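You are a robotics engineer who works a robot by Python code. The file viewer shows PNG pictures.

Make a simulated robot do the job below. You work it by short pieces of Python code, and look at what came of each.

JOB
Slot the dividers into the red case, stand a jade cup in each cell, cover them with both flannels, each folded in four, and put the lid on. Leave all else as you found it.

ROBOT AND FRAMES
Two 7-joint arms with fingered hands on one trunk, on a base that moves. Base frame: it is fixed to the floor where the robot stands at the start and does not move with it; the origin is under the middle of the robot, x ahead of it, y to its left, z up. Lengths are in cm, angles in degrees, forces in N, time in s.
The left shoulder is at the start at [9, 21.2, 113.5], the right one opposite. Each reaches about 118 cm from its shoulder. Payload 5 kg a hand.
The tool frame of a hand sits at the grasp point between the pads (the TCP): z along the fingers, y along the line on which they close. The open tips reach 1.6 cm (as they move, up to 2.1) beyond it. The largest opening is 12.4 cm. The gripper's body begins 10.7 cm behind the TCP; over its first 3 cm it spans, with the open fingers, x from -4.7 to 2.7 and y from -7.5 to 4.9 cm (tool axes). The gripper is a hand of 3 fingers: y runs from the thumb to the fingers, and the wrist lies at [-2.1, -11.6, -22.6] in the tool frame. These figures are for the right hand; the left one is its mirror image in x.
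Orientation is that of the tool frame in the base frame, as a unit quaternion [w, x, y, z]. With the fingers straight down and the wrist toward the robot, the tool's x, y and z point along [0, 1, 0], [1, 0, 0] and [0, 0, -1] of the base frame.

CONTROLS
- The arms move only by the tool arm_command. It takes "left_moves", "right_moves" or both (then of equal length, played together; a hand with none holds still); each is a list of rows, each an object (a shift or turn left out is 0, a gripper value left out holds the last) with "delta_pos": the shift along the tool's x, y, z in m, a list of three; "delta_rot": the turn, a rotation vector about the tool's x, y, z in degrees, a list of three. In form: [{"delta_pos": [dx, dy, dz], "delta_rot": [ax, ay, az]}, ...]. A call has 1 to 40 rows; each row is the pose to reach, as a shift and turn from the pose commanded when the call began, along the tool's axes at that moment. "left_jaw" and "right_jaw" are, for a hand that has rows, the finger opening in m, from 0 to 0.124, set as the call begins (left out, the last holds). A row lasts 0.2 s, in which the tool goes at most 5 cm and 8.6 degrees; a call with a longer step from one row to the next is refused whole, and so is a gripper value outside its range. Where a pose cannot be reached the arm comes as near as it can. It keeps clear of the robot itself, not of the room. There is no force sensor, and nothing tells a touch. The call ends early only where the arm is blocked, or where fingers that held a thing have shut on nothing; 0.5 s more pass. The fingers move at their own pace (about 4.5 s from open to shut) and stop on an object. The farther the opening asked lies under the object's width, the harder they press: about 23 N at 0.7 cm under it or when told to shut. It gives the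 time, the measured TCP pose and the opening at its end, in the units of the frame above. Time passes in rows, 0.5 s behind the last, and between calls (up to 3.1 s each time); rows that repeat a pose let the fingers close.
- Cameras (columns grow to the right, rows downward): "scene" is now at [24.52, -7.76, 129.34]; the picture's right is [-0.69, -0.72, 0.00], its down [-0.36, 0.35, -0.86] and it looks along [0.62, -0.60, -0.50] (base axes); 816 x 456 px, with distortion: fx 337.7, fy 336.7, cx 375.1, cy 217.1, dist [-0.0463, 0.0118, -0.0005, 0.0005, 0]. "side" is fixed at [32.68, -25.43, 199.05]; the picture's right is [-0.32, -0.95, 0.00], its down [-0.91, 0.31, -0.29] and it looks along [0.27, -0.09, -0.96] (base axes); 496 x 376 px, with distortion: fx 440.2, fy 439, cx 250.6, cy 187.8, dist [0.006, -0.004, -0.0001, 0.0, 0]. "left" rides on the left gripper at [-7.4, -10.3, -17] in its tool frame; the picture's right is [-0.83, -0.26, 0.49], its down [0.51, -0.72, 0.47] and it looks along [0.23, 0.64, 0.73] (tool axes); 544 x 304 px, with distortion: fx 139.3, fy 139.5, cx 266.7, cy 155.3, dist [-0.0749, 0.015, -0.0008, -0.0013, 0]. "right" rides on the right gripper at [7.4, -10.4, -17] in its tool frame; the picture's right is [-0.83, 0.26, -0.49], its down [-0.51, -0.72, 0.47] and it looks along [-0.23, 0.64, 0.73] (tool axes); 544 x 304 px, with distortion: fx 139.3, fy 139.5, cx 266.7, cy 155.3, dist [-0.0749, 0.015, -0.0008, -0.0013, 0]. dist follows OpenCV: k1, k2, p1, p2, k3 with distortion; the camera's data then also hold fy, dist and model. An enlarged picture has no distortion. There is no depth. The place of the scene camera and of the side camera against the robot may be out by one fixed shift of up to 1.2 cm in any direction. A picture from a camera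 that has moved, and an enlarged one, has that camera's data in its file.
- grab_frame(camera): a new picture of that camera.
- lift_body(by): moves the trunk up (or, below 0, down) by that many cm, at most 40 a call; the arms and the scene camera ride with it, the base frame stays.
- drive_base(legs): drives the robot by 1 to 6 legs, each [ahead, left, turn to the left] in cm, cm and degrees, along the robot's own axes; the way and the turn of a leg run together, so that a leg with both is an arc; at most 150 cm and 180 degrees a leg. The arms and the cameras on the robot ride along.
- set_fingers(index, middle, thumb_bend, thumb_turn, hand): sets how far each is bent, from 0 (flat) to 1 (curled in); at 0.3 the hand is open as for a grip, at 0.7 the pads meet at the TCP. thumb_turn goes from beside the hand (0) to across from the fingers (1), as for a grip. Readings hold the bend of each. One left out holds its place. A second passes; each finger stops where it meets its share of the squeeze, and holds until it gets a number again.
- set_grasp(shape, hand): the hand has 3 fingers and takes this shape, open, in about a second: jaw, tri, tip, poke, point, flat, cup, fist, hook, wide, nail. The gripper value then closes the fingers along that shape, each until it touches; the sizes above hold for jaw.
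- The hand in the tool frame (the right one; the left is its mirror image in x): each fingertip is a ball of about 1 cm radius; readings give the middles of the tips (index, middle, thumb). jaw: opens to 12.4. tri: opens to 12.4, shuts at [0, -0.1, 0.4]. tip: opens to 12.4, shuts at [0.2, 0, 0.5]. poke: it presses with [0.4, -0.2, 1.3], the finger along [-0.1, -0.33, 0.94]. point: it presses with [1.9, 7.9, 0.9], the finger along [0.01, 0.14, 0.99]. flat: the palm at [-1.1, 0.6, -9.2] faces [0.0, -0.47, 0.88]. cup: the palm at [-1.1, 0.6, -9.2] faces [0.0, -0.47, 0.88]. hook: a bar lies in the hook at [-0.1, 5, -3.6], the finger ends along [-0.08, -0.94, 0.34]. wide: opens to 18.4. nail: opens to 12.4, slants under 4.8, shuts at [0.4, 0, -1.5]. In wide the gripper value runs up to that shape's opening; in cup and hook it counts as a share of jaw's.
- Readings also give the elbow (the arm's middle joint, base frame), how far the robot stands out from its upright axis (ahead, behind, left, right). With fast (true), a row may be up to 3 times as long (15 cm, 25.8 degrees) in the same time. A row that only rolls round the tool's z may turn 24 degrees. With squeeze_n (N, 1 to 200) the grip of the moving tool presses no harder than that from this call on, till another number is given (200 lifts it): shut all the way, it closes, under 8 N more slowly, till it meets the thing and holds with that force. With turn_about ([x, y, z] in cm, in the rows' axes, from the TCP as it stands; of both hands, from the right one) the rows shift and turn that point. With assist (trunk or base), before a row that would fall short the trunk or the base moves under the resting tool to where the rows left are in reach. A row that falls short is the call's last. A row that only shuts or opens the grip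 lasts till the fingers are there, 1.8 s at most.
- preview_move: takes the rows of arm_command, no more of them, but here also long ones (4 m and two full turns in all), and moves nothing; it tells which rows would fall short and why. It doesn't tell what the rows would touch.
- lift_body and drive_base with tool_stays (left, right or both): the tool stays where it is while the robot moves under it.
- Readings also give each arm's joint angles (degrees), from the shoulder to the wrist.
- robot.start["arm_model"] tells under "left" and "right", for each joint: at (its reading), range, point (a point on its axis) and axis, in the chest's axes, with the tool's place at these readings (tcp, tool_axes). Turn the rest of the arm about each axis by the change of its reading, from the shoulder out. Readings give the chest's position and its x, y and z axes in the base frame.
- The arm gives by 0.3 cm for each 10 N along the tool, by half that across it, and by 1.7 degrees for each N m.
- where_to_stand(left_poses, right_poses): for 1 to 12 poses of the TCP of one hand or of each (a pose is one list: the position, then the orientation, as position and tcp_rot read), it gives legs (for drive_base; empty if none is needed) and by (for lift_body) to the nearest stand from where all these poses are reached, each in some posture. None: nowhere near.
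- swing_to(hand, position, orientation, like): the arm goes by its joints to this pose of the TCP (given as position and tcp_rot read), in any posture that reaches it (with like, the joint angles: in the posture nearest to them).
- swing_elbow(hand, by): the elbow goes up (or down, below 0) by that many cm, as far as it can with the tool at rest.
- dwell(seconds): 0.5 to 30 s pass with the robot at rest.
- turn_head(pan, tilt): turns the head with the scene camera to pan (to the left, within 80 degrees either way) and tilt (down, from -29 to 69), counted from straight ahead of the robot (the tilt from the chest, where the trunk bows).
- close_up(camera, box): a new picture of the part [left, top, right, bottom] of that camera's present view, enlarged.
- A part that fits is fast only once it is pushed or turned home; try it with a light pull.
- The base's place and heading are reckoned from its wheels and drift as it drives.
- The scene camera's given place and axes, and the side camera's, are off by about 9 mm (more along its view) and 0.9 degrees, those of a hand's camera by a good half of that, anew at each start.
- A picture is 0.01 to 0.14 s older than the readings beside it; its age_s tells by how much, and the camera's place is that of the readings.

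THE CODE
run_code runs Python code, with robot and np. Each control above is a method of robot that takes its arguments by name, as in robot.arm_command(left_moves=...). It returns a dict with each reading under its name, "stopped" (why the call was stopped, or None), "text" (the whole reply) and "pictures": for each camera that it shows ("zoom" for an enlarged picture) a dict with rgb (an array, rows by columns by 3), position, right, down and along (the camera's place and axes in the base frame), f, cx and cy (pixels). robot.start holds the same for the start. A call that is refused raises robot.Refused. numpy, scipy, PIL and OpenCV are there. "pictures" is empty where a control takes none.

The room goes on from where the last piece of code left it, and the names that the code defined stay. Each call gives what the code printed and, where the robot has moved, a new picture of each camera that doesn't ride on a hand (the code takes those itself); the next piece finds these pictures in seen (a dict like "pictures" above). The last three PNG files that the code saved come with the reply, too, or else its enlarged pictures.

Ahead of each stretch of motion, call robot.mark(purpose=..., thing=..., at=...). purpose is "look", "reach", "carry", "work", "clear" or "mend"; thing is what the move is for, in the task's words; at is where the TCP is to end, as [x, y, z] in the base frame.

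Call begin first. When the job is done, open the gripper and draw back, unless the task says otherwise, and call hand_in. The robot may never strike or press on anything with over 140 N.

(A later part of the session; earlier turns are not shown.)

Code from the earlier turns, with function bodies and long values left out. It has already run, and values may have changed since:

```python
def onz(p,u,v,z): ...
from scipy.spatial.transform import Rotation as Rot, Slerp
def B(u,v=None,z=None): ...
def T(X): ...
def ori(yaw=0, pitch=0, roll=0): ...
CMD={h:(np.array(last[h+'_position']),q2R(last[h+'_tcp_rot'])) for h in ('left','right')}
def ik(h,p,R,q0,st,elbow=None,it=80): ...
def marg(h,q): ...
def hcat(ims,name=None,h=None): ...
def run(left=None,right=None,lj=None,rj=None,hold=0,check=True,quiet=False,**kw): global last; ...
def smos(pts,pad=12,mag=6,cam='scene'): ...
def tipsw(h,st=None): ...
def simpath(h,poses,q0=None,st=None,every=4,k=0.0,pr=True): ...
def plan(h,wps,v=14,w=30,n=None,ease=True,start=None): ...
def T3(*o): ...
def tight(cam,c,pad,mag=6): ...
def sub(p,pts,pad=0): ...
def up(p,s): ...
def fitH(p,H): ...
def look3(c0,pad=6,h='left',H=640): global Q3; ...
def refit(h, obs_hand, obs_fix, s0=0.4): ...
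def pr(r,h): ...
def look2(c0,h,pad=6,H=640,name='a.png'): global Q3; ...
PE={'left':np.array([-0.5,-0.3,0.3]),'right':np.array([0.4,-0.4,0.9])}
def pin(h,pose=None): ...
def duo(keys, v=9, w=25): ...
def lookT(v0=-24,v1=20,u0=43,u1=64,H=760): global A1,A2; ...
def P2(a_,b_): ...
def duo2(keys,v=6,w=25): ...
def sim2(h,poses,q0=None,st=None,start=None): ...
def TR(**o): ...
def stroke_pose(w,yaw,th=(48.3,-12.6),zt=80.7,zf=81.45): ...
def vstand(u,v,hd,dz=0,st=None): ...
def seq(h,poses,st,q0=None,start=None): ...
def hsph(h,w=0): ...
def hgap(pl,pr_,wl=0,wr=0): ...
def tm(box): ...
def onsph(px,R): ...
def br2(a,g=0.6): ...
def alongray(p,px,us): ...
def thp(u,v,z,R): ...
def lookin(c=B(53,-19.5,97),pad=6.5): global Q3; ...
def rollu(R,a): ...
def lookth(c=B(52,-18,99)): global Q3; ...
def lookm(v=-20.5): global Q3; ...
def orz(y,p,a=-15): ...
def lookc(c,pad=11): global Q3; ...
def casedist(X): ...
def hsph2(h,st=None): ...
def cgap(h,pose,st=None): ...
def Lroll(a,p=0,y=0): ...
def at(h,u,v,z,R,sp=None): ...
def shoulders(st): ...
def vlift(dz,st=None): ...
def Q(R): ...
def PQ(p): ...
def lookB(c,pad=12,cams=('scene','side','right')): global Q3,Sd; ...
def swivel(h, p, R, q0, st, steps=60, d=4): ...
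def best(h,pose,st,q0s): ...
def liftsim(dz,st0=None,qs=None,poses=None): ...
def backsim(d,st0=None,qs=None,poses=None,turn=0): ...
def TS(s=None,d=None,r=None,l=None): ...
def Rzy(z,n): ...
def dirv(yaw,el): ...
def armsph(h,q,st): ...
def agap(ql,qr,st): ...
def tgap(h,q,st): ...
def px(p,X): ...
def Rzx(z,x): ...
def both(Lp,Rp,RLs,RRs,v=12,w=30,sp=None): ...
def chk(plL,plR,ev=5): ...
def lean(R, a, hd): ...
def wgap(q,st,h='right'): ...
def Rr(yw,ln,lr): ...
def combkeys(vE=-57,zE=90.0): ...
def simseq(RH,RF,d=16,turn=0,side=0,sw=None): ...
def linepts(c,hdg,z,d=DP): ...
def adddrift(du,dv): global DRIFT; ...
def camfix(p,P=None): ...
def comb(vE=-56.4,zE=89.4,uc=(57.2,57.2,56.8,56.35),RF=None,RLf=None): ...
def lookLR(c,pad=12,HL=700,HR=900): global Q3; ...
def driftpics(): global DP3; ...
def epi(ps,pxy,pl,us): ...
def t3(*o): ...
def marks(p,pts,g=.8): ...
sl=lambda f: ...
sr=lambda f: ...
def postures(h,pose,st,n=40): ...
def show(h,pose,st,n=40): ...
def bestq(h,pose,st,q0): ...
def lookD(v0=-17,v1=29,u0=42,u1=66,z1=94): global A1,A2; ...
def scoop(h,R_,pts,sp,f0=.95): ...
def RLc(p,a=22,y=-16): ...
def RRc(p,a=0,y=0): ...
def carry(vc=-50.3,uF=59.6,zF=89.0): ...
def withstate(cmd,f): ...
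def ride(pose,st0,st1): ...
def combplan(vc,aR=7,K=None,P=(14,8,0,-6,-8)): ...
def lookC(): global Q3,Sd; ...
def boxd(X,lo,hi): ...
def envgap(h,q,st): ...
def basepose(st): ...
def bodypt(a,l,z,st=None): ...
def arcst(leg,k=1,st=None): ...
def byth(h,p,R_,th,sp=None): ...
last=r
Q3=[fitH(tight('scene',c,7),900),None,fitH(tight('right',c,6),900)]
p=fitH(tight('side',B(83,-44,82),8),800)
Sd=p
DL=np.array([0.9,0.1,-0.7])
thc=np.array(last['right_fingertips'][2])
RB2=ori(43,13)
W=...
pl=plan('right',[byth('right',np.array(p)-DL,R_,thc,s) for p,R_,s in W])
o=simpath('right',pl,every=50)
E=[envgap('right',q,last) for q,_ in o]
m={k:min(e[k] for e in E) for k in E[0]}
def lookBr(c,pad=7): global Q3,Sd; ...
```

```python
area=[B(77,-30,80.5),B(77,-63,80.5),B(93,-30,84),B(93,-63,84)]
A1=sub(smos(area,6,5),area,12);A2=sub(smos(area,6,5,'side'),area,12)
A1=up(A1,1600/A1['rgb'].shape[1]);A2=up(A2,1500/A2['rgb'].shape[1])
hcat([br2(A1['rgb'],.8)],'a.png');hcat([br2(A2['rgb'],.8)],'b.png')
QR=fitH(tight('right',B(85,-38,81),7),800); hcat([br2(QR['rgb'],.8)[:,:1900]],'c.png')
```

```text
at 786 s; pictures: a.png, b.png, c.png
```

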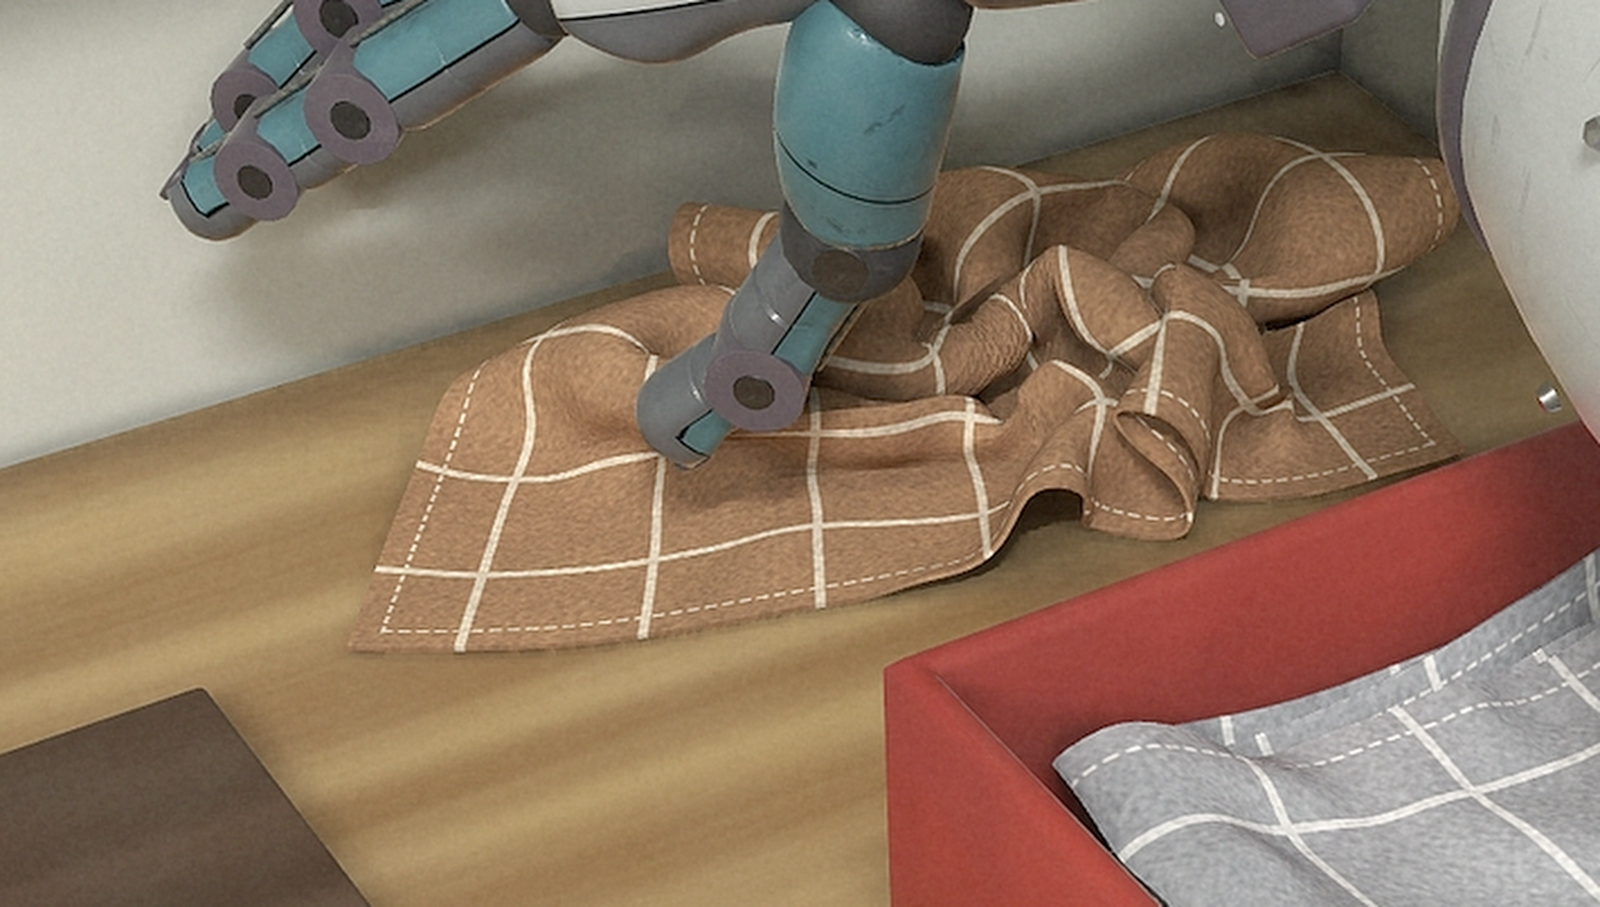

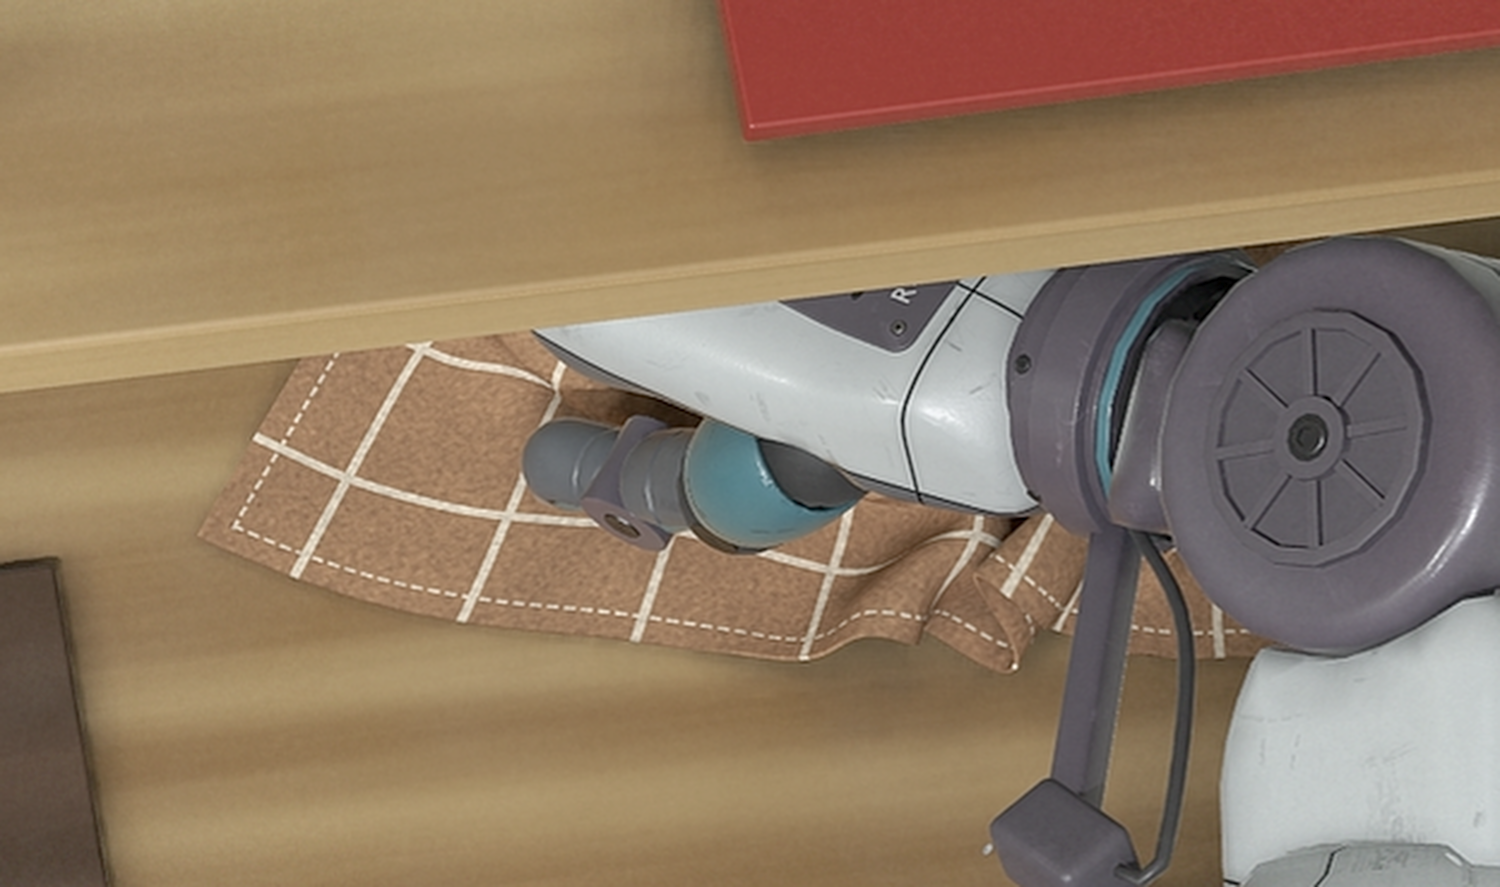

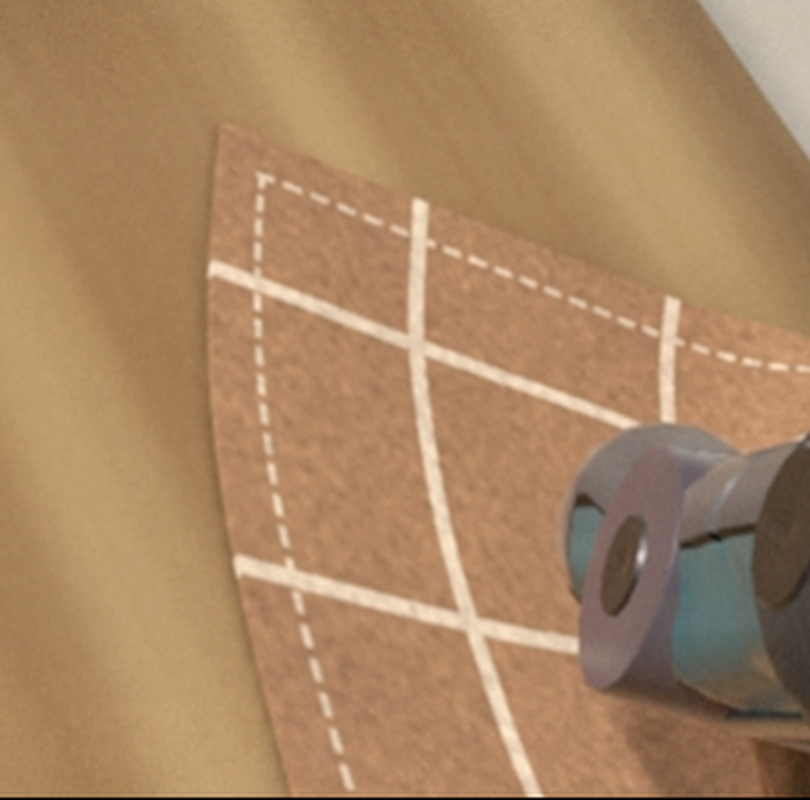

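```python
for nm,a_,b_ in (('c2',(348,648),(197,537)),('L1',(460,651),(294,576)),('H1',(376,568),(255,437)),('x',(483,575),(348,479)),('L9',(1373,476),(1220,657)),('L2',(644,637),(462,620))):
    print(nm,P2(a_,b_),T(onz(camfix(A1),*a_,80.55)).round(1),T(onz(camfix(A2),*b_,80.55)).round(1))
for nm,a_ in (('c1',(1463,452)),('c1 hem',(1433,443)),('c1 x',(1325,416)),('c1 H1',(1413,386))): print(nm,T(onz(camfix(A1),*a_,80.55)).round(1))
PE['left']=np.array([0.,-0.3,0.3]); PE['right']=np.array([0.,-0.3,0.3])
qr=np.array(last['right_joint angles'],float); ql=np.array(last['left_joint angles'],float)
PR_=at('right',80.3,-58,82.2,ori(-14,0)); PL_=at('left',85.2,-36.8,81.8,ori(-32,0))
for nm,st in (('here',last),('up8',vlift(8)),('up14',vlift(14)),('back5',arcst([-5,0,0])),('turn-8',arcst([0,0,-8])),('turn-10 up8',vlift(8,arcst([0,0,-10]))),('turn-14 back2',arcst([-2,0,-14]))):
    q,e,a,P=ik('right',*PR_,qr,st); q2,e2,_,P2_=ik('left',*PL_,[95,0,-20,40,20,-70,40],st)
    print(nm,'R',q.round().astype(int),round(e,1),T(P[3]).round(),{k:v for k,v in envgap('right',q,st).items() if v[0]<5},'| L',q2.round().astype(int),round(e2,1),{k:v for k,v in envgap('left',q2,st).items() if v[0]<5},agap(q2,q,st))
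```

```text
c2 (array([ 84.88, -33.44,  80.33]), 0.34) [ 84.5 -33.7  80.5] [ 84.9 -33.1  80.5]
L1 (array([ 83.62, -35.64,  80.21]), 0.34) [ 83.  -35.8  80.5] [ 83.6 -35.3  80.5]
H1 (array([ 87.23, -35.23,  80.47]), 0.36) [ 87.  -35.5  80.5] [ 87.3 -34.9  80.5]
x (array([ 85.91, -37.33,  80.31]), 0.36) [ 85.5 -37.5  80.5] [ 85.9 -37.   80.5]
L9 (array([ 78.57, -57.56,  80.3 ]), 0.42) [ 78.1 -57.7  80.5] [ 78.7 -57.1  80.5]
L2 (array([ 81.97, -39.52,  80.18]), 0.35) [ 81.4 -39.6  80.5] [ 82.  -39.1  80.5]
c1 [ 77.8 -60.2  80.5]
c1 hem [ 78.5 -59.8  80.5]
c1 x [ 80.8 -58.2  80.5]
c1 H1 [ 80.8 -60.8  80.5]
here R [ 85  28 -31  63  36 -69  11] 0.0 [ 26. -53.  96.] {'case': (1.3, 5), 'sh1': (4.9, 13), 'wall': (4.5, 6)} | L [ 89  -5 -34  53  19 -69  14] 0.0 {'sh1': (3.9, 13), 'back': (4.3, 15)} (6.0, (8, 8))
up8 R [ 79  25 -31  54  34 -60   8] 0.0 [ 26. -51. 103.] {'case': (4.1, 5), 'sh1': (4.9, 13), 'wall': (4.5, 13)} | L [ 84  -7 -35  42  18 -59  13] 0.0 {'sh1': (3.9, 13), 'back': (4.3, 15)} (6.0, (8, 8))
up14 R [ 76  22 -31  45  34 -53   5] 0.0 [ 26. -48. 108.] {'sh1': (4.9, 13), 'wall': (4.5, 13)} | L [ 83 -10 -35  28  19 -48  10] 0.0 {'sh1': (3.4, 6), 'back': (4.3, 15)} (6.0, (8, 8))
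back5 R [ 93  23 -33  47  36 -63   6] 0.0 [ 26. -49. 100.] {'case': (3.1, 5), 'sh1': (4.9, 13), 'wall': (4.5, 13)} | L [ 98  -9 -32  33  21 -60   9] 0.0 {'sh1': (3.9, 13), 'back': (4.3, 15)} (6.0, (8, 8))
turn-8 R [ 91  17 -36  54  35 -66   8] 0.0 [ 26. -51.  98.] {'case': (2.1, 5), 'sh1': (4.9, 13), 'wall': (4.5, 13)} | L [ 85   5 -31  62  19 -73  17] 0.0 {'sh1': (3.9, 13), 'back': (4.3, 15)} (6.0, (8, 8))
turn-10 up8 R [ 87  11 -37  41  35 -56   4] 0.0 [ 26. -48. 106.] {'sh1': (4.9, 13), 'wall': (4.5, 13)} | L [ 78   6 -31  55  18 -64  16] 0.0 {'sh1': (3.9, 13), 'back': (4.3, 15)} (6.0, (8, 8))
turn-14 back2 R [ 98   6 -39  38  36 -60   3] 0.0 [ 26. -47. 103.] {'case': (4.2, 5), 'sh1': (4.9, 13), 'wall': (4.5, 13)} | L [ 84  11 -28  63  20 -73  17] 0.0 {'sh1': (3.9, 13), 'back': (4.3, 15)} (6.0, (8, 8))
at 786 s; pictures: none, as the robot has not moved
```

```python
import inspect
lookBr((82,-47,81))
from PIL import Image
a=robot.grab_frame(camera='scene')['pictures']['scene']; Image.fromarray(a['rgb']).resize((1632,912)).save('sc.png')
```

```text
at 786 s; pictures: b.png, c.png, sc.png
```

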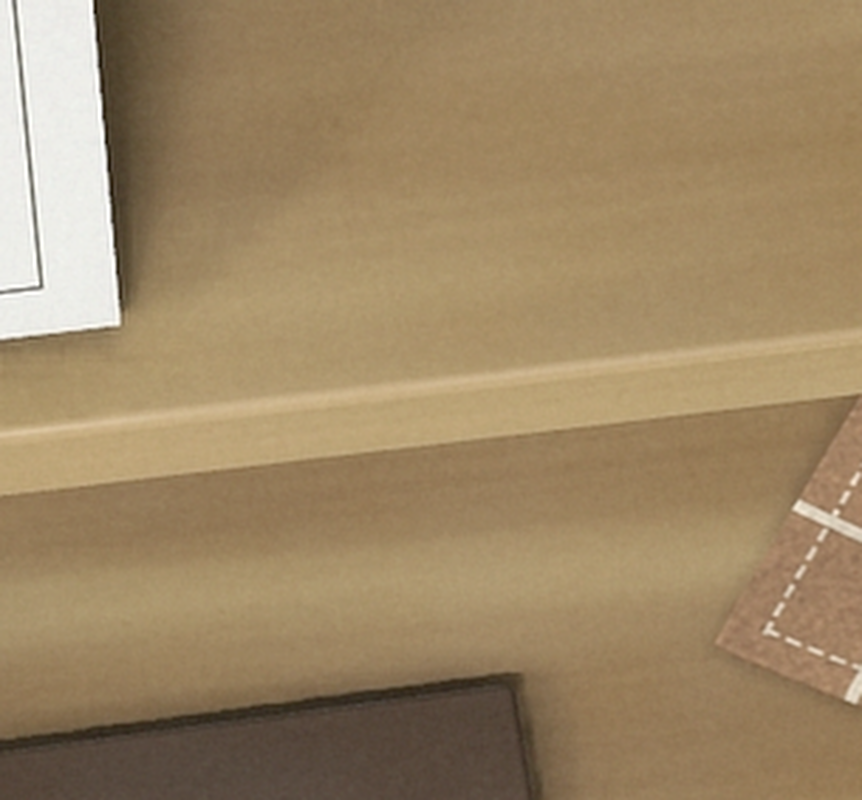

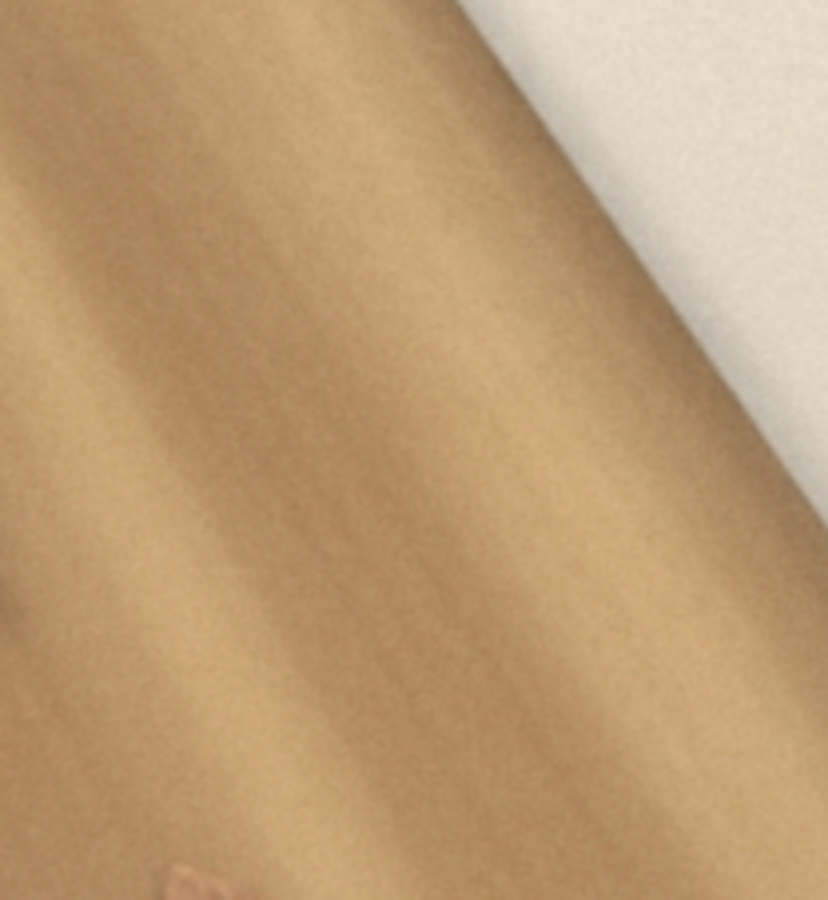

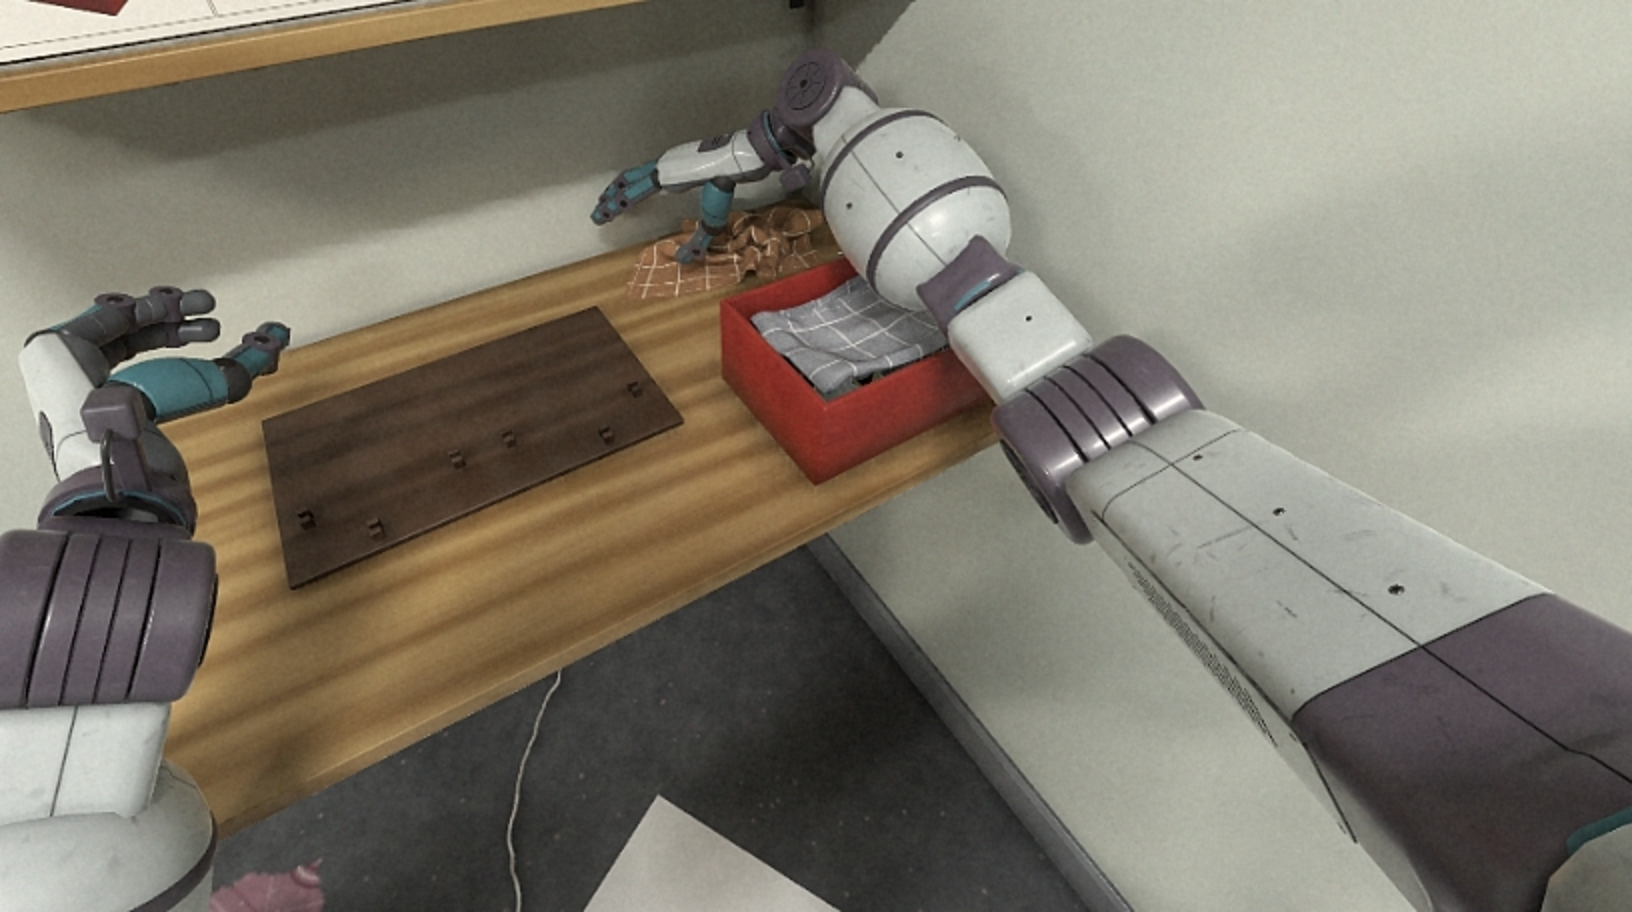

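```python
def simboth(plL,plR,st,qL=None,qR=None,ev=4):
    ol=simpath('left',plL,q0=qL,st=st,every=ev);orr=simpath('right',plR,q0=qR,st=st,every=ev)
    for h,o in (('left',ol),('right',orr)):
        g=[envgap(h,q,st) for q,_ in o]
        print(h,{k:min(x[k][0] for x in g) for k in g[0]},'marg',round(min(marg(h,q) for q,_ in o)))
    print('agap',min(agap(a[0],b[0],st) for a,b in zip(ol,orr)))
    return ol,orr
st7=vlift(7)
qR,e,a_,P=ik('right',*CMD['right'],np.array(last['right_joint angles'],float),st7,it=40); print(qR.round(),e,envgap('right',qR,st7))
qL,e,a_,P=ik('left',*CMD['left'],np.array(last['left_joint angles'],float),st7,it=40); print(qL.round(),e,envgap('left',qL,st7))
RLp=ori(-32,0); RRp=ori(-14,0)
def mid(Ra,Rb,f): return Slerp([0,1],Rot.from_matrix([Ra,Rb]))(f).as_matrix()
plL,plR=both([(72,-12,96),(80,-30,88),(85.2,-36.8,84.5)],[(83,-46,87.5),(81.2,-54,87.5),(80.3,-58,85)],[mid(CMD['left'][1],RLp,.5),mid(CMD['left'][1],RLp,.95),RLp],[mid(CMD['right'][1],RRp,.3),mid(CMD['right'][1],RRp,.8),RRp],v=14,w=35)
print(len(plL))
ol,orr=simboth(plL,plR,st7,qL,qR,ev=3)
```

```text
[ 83.  18. -26.  45.  75. -66. -61.] 1.3347519367192977e-06 {'case': (3.6, 5), 'sh1': (4.7, 13), 'lid': (6.9, 13), 'sh2': (36.9, 6), 'wall': (7.0, 13), 'back': (7.2, 15)}
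[ 29.  23. -12. 127. -25. -51. 113.] 6.0284993870842686e-09 {'case': (36.5, 18), 'sh1': (10.9, 14), 'lid': (41.4, 18), 'sh2': (38.7, 8), 'wall': (67.0, 18), 'back': (23.3, 16)}
21
   2 [ 70.  -1. 100.] [ 33  29 -17 127 -17 -53 107] m 17 e 0.0 elb [19. 37. 84.] wr [ 46.   8. 103.]
   5 [71. -7. 98.] [ 46  36 -28 123  -2 -57  92] m 21 e 0.0 elb [28. 39. 90.] wr [ 50.   5. 106.]
   8 [ 73. -13.  96.] [ 60  36 -40 115  12 -62  76] m 29 e 0.0 elb [36. 37. 94.] wr [ 55.  -0. 109.]
   11 [ 75. -21.  93.] [ 73  30 -49 102  22 -65  61] m 42 e 0.0 elb [42. 30. 98.] wr [ 61.  -8. 110.]
   14 [ 79. -28.  90.] [ 83  20 -57  83  32 -66  44] m 43 e 0.0 elb [ 47.  20. 102.] wr [ 68. -18. 110.]
   17 [ 83. -35.  86.] [ 90   8 -61  61  37 -62  32] m 31 e 0.0 elb [ 48.  10. 106.] wr [ 74. -26. 109.]
   20 [ 86. -38.  85.] [ 93   1 -61  46  39 -57  25] m 24 e 0.0 elb [ 48.   4. 108.] wr [ 77. -30. 107.]
   2 [ 84. -43.  86.] [ 82  19 -27  48  73 -65 -55] m 42 e 0.0 elb [ 29. -47. 103.] wr [ 73. -56. 105.]
   5 [ 84. -45.  88.] [ 81  21 -28  53  68 -63 -44] m 44 e 0.0 elb [ 28. -48. 102.] wr [ 72. -56. 107.]
   8 [ 83. -47.  88.] [ 81  22 -28  56  62 -62 -33] m 45 e 0.0 elb [ 27. -50. 102.] wr [ 71. -56. 108.]
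   11 [ 83. -50.  88.] [ 80  24 -30  59  54 -61 -19] m 47 e 0.0 elb [ 26. -51. 102.] wr [ 70. -56. 109.]
   14 [ 82. -54.  88.] [ 80  26 -30  60  46 -62  -6] m 49 e 0.0 elb [ 26. -52. 102.] wr [ 69. -57. 110.]
   17 [ 81. -57.  87.] [ 81  26 -31  59  38 -64   5] m 49 e 0.0 elb [ 26. -52. 103.] wr [ 69. -58. 109.]
   20 [ 81. -59.  86.] [ 81  26 -31  57  35 -64   9] m 49 e 0.0 elb [ 26. -52. 103.] wr [ 69. -58. 108.]
left {'case': 10.5, 'sh1': -0.5, 'lid': 6.9, 'sh2': 31.1, 'wall': 26.6, 'back': 4.3} marg 17
right {'case': 3.6, 'sh1': 1.3, 'lid': 3.9, 'sh2': 31.8, 'wall': 4.5, 'back': 7.2} marg 41
agap (6.0, (8, 8))
at 786 s; pictures: none, as the robot has not moved
```

```python
def mk():
    return both([(70,-12,94),(76,-27,86.5),(82,-34.6,84.6),(85.2,-36.8,84.0)],[(80.5,-44.5,86.6),(77,-51,86.4),(78.3,-56.5,85.2),(80.3,-58,84.4)],[mid(CMD['left'][1],RLp,.5),mid(CMD['left'][1],RLp,.85),RLp,RLp],[mid(CMD['right'][1],RRp,.15),mid(CMD['right'][1],RRp,.6),mid(CMD['right'][1],RRp,.95),RRp],v=14,w=35,sp=[16,15,11,6])
plL,plR=mk(); print(len(plL))
ol,orr=simboth(plL,plR,st7,qL,qR,ev=4)
print([envgap('left',q,st7)['sh1'] for q,_ in ol]); print([envgap('right',q,st7)['sh1'] for q,_ in orr]); print([envgap('right',q,st7)['case'][0] for q,_ in orr])
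```

```text
24
   3 [70. -3. 99.] [ 36  32 -20 126 -13 -54 103] m 18 e 0.0 elb [21. 38. 86.] wr [ 47.   7. 104.]
   7 [ 70. -11.  95.] [ 53  37 -36 120   5 -60  83] m 24 e 0.0 elb [31. 39. 92.] wr [ 52.   2. 106.]
   11 [ 73. -21.  90.] [ 69  30 -50 104  18 -64  63] m 40 e 0.0 elb [40. 30. 96.] wr [ 59.  -9. 107.]
   15 [ 78. -30.  86.] [ 82  17 -59  80  30 -64  44] m 40 e 0.0 elb [ 46.  18. 101.] wr [ 68. -20. 107.]
   19 [ 83. -36.  85.] [ 91   5 -61  55  37 -61  29] m 28 e 0.0 elb [ 48.   7. 106.] wr [ 75. -28. 107.]
   23 [ 86. -38.  84.] [ 93   1 -61  46  39 -57  25] m 24 e 0.0 elb [ 48.   4. 108.] wr [ 77. -30. 107.]
   3 [ 83. -43.  86.] [ 81  20 -26  51  73 -65 -54] m 43 e 0.0 elb [ 28. -48. 102.] wr [ 72. -56. 105.]
   7 [ 81. -45.  87.] [ 78  23 -26  58  70 -65 -46] m 46 e 0.0 elb [ 26. -50. 101.] wr [ 69. -57. 107.]
   11 [ 79. -49.  87.] [ 74  27 -27  68  59 -63 -24] m 50 e 0.0 elb [ 22. -52.  99.] wr [ 65. -57. 108.]
   15 [ 78. -54.  87.] [ 74  29 -28  70  46 -64  -5] m 51 e 0.0 elb [ 21. -53.  99.] wr [ 65. -57. 108.]
   19 [ 79. -58.  86.] [ 78  27 -29  63  35 -66   8] m 49 e 0.0 elb [ 24. -52. 101.] wr [ 67. -58. 108.]
   23 [ 81. -59.  85.] [ 80  25 -30  57  34 -64   8] m 48 e 0.0 elb [ 26. -51. 102.] wr [ 69. -58. 108.]
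left {'case': 9.2, 'sh1': 1.2, 'lid': 7.3, 'sh2': 32.0, 'wall': 26.6, 'back': 4.3} marg 17
right {'case': 3.6, 'sh1': 3.0, 'lid': 5.6, 'sh2': 33.4, 'wall': 4.5, 'back': 7.3} marg 41
agap (6.0, (8, 8))
[(10.9, 14), (10.8, 14), (10.8, 14), (10.9, 14), (10.8, 10), (10.3, 10), (10.0, 10), (9.8, 10), (9.8, 10), (10.1, 10), (10.7, 10), (10.9, 11), (9.0, 13), (7.0, 13), (5.3, 13), (4.0, 13), (2.7, 13), (1.8, 13), (1.2, 13), (1.3, 13), (1.5, 13), (1.6, 13), (1.7, 13), (1.7, 13)]
[(4.7, 13), (4.5, 13), (4.2, 13), (3.9, 13), (3.7, 13), (3.6, 13), (3.6, 13), (3.8, 13), (4.0, 13), (4.4, 13), (4.9, 13), (5.5, 13), (5.9, 13), (6.1, 13), (5.9, 13), (5.6, 13), (5.2, 13), (4.7, 13), (4.1, 13), (3.8, 13), (3.5, 13), (3.2, 13), (3.1, 13), (3.0, 13)]
[3.6, 3.6, 3.7, 3.7, 3.8, 3.9, 3.9, 3.9, 3.8, 3.7, 3.7, 3.8, 4.0, 4.2, 4.4, 4.5, 4.6, 4.7, 4.8, 4.8, 4.9, 5.0, 5.1, 5.1]
at 786 s; pictures: none, as the robot has not moved
```

```python
robot.mark(purpose='reach',thing='brown flannel, both front corners',at=list(B(85.2,-36.8,83.7).round(1)))
r=robot.lift_body(by=7,tool_stays='both'); last=r; print(r['stopped'],T(r['left_position']),T(r['right_position']),r['left_joint angles'],r['right_joint angles'],r['chest position'])
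plL,plR=both([(70,-12,94),(76,-27,86.2),(82,-34.6,84.1),(85.2,-36.8,83.6)],[(80.5,-44.5,86.6),(77,-51,86.4),(78.3,-56.5,85.2),(80.3,-58,84.4)],[mid(CMD['left'][1],RLp,.5),mid(CMD['left'][1],RLp,.85),RLp,RLp],[mid(CMD['right'][1],RRp,.15),mid(CMD['right'][1],RRp,.6),mid(CMD['right'][1],RRp,.95),RRp],v=14,w=35,sp=[16,15,11,6])
ol,orr=simboth(plL,plR,last,ev=40)
ok=min(min(v[0] for v in envgap(h,q,last).values()) for h,o in (('left',ol),('right',orr)) for q,_ in o)
print(ok)
if ok>=1.0 and not r['stopped']:
    run(left=plL,right=plR,lj=2.6,rj=2.6)
    for h in ('left','right'): print(h,envgap(h,np.array(last[h+'_joint angles']),last),T(tipsw(h)).round(1))
```

```text
None [ 69.81   1.19 100.51] [ 84.13 -42.86  85.32] [27.9, 22.9, -12.4, 126.7, -24.6, -50.5, 113.4] [82.1, 17.0, -25.9, 43.5, 74.8, -65.6, -61.3] [-2.63, -2.13, 126.84]
   23 [ 86. -38.  84.] [ 91   1 -61  44  39 -56  24] m 24 e 0.0 elb [ 47.   3. 108.] wr [ 77. -30. 106.]
   23 [ 81. -59.  85.] [ 79  25 -30  56  34 -64   8] m 48 e 0.0 elb [ 26. -51. 102.] wr [ 69. -58. 108.]
left {'case': 8.7, 'sh1': 1.7, 'lid': 7.6, 'sh2': 32.2, 'wall': 26.6, 'back': 4.3} marg 17
right {'case': 3.8, 'sh1': 3.0, 'lid': 5.6, 'sh2': 33.4, 'wall': 4.5, 'back': 7.3} marg 40
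agap (6.0, (8, 8))
1.7
t 793.2 None
left T [ 85.65 -37.56  83.76] err [ 0.05 -0.01 -0.1 ] 0.3 open 2.61 q [ 91   0 -59  43  37 -57  23] elb [ 47.   3. 108.]
  tips [[-0.77, 2.29, 0.52], [1.51, 2.25, 0.54], [0.03, -2.37, 0.27]] [0.61, 0.61, 0.62, 1.0]
right T [ 80.86 -59.27  85.02] err [ 0.01 -0.13  0.02] 0.3 open 2.46 q [ 79  24 -29  55  34 -64   7] elb [ 26. -51. 102.]
  tips [[0.97, 2.31, 0.48], [-1.57, 2.28, 0.52], [0.09, -2.44, 0.4]] [0.62, 0.62, 0.62, 1.0]
left {'case': (9.9, 8), 'sh1': (2.1, 13), 'lid': (7.6, 13), 'sh2': (32.3, 5), 'wall': (26.6, 14), 'back': (4.1, 15)} [[ 87.  -38.8  83.3]
 [ 88.2 -36.9  83.3]
 [ 83.5 -35.7  83.5]]
right {'case': (5.3, 5), 'sh1': (2.9, 13), 'lid': (5.5, 13), 'sh2': (34.1, 13), 'wall': (4.2, 13), 'back': (9.2, 14)} [[ 83.1 -57.8  84.2]
 [ 82.4 -60.3  84.2]
 [ 78.3 -57.5  84.3]]
at 793 s; pictures: scene, side
```

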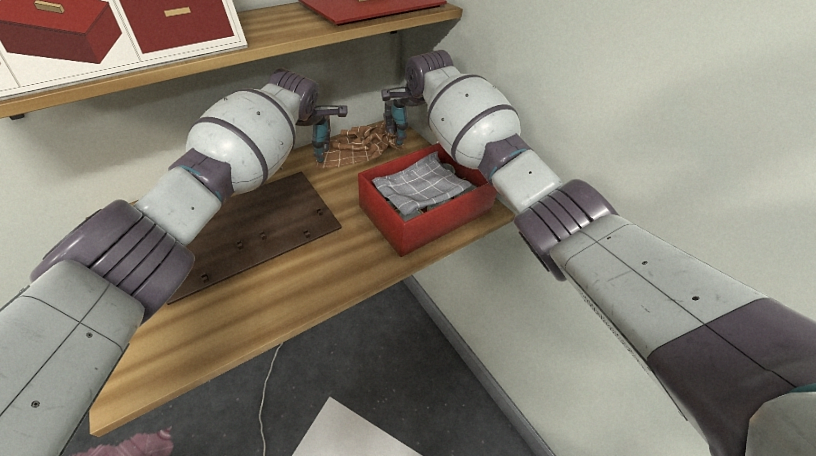

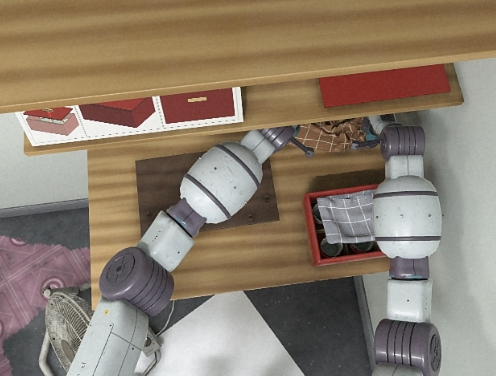

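```python
cL=(85,-36,82); cR=(80.5,-58.5,82)
A=dict(sL=fitH(tight('scene',cL,6),800),sR=fitH(tight('scene',cR,6),800),lL=fitH(tight('left',cL,5.5),800),rR=fitH(tight('right',cR,5.5),800),rL=fitH(tight('right',cL,7),800),lR=fitH(tight('left',cR,7),800))
hcat([br2(A['sL']['rgb'],.8),br2(A['lL']['rgb'],.8)],'a.png'); hcat([br2(A['sR']['rgb'],.8),br2(A['rR']['rgb'],.8)],'b.png'); hcat([br2(A['rL']['rgb'],.8),br2(A['lR']['rgb'],.8)],'c.png')
print({k:v['rgb'].shape for k,v in A.items()})
```

```text
{'sL': (800, 926, 3), 'sR': (800, 757, 3), 'lL': (800, 730, 3), 'rR': (800, 1127, 3), 'rL': (800, 604, 3), 'lR': (800, 724, 3)}
at 793 s; pictures: a.png, b.png, c.png
```

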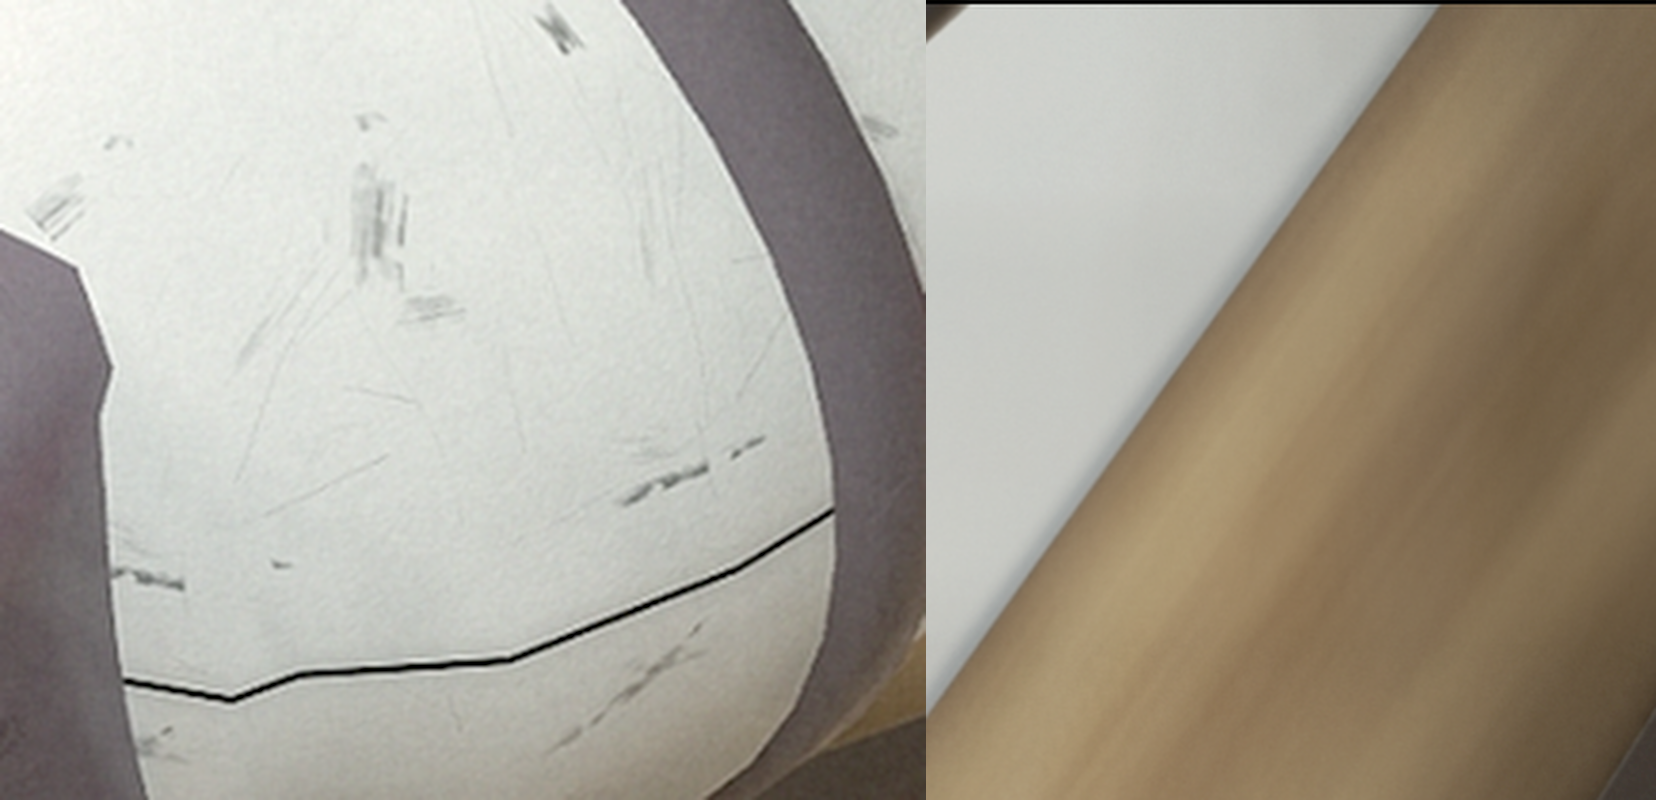

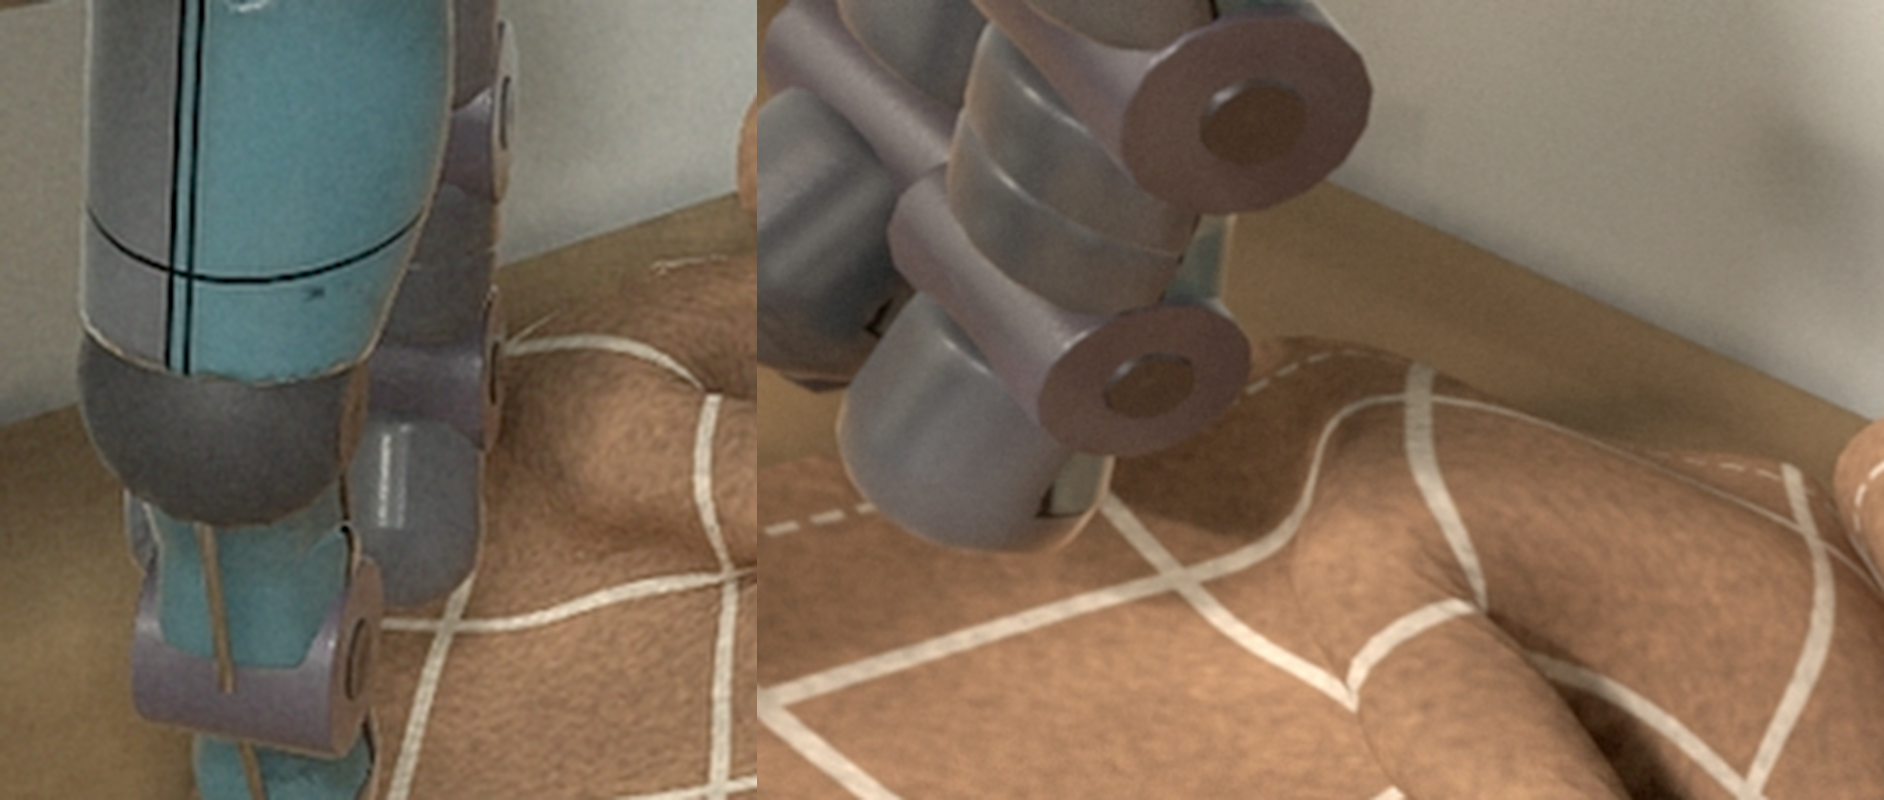

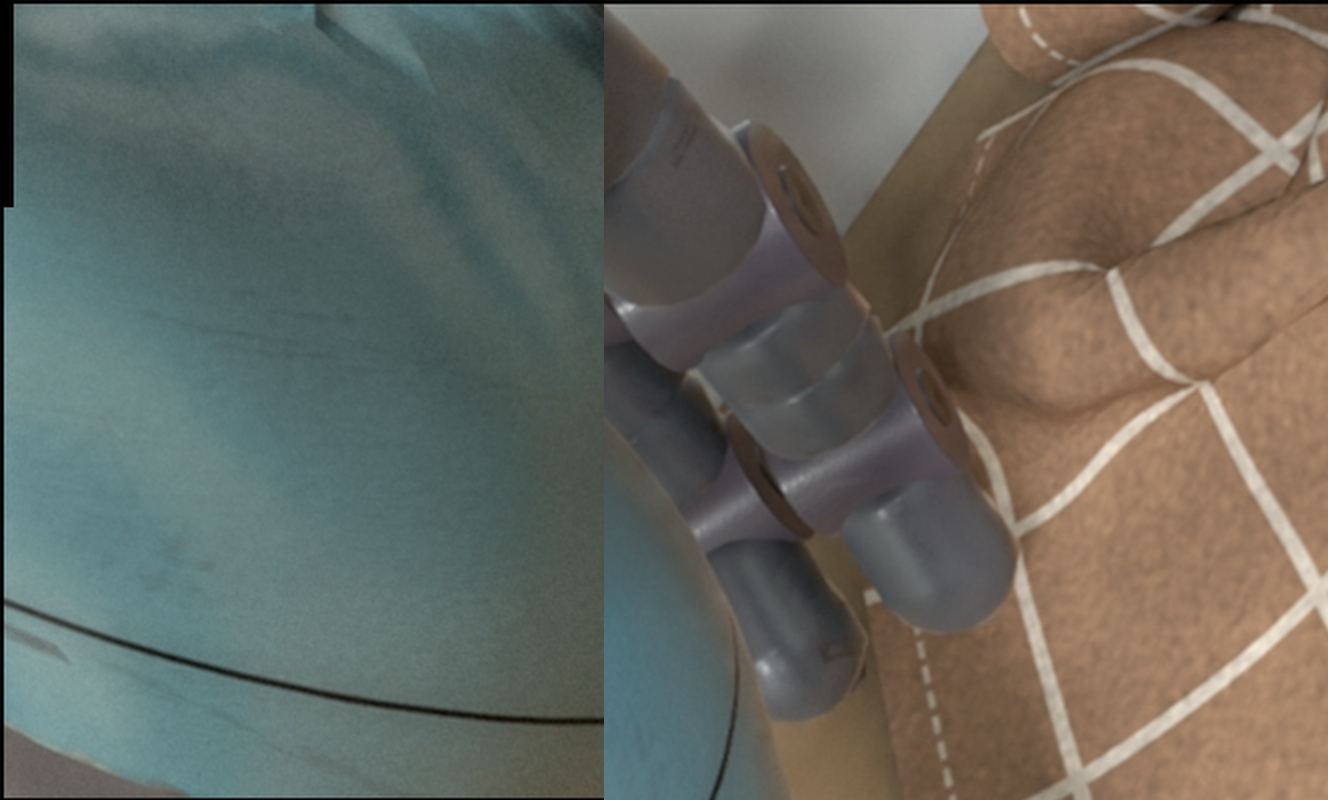

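```python
cL=B(85,-36,82); cR=B(80.5,-58.5,82)
def look4():
    global A
    A=dict(sL=fitH(tight('scene',cL,6),800),sR=fitH(tight('scene',cR,6),800),lL=fitH(tight('left',cL,5.5),800),rR=fitH(tight('right',cR,5.5),800),rL=fitH(tight('right',cL,6),800),lR=fitH(tight('left',cR,6),800))
    hcat([br2(A['sL']['rgb'],.8),br2(A['lL']['rgb'],.8)],'a.png'); hcat([br2(A['sR']['rgb'],.8),br2(A['rR']['rgb'],.8)],'b.png'); hcat([br2(A['rL']['rgb'],.8),br2(A['lR']['rgb'],.8)],'c.png')
    print({k:v['rgb'].shape[1] for k,v in A.items()})
    for k in A:
        h='left' if k[1]=='L' else 'right'; print(k,[tuple(int(z) for z in px(A[k],X)) for X in tipsw(h)])
look4()
```

```text
{'sL': 800, 'sR': 691, 'lL': 713, 'rR': 691, 'rL': 1178, 'lR': 1104}
sL [(542, 177), (355, 179), (432, 394)]
sR [(192, 184), (382, 156), (389, 377)]
lL [(268, 59), (126, 146), (311, 410)]
rR [(432, 119), (580, 209), (400, 472)]
rL [(1057, 315), (935, 202), (584, 386)]
lR [(230, 370), (364, 244), (660, 356)]
at 793 s; pictures: a.png, b.png
```

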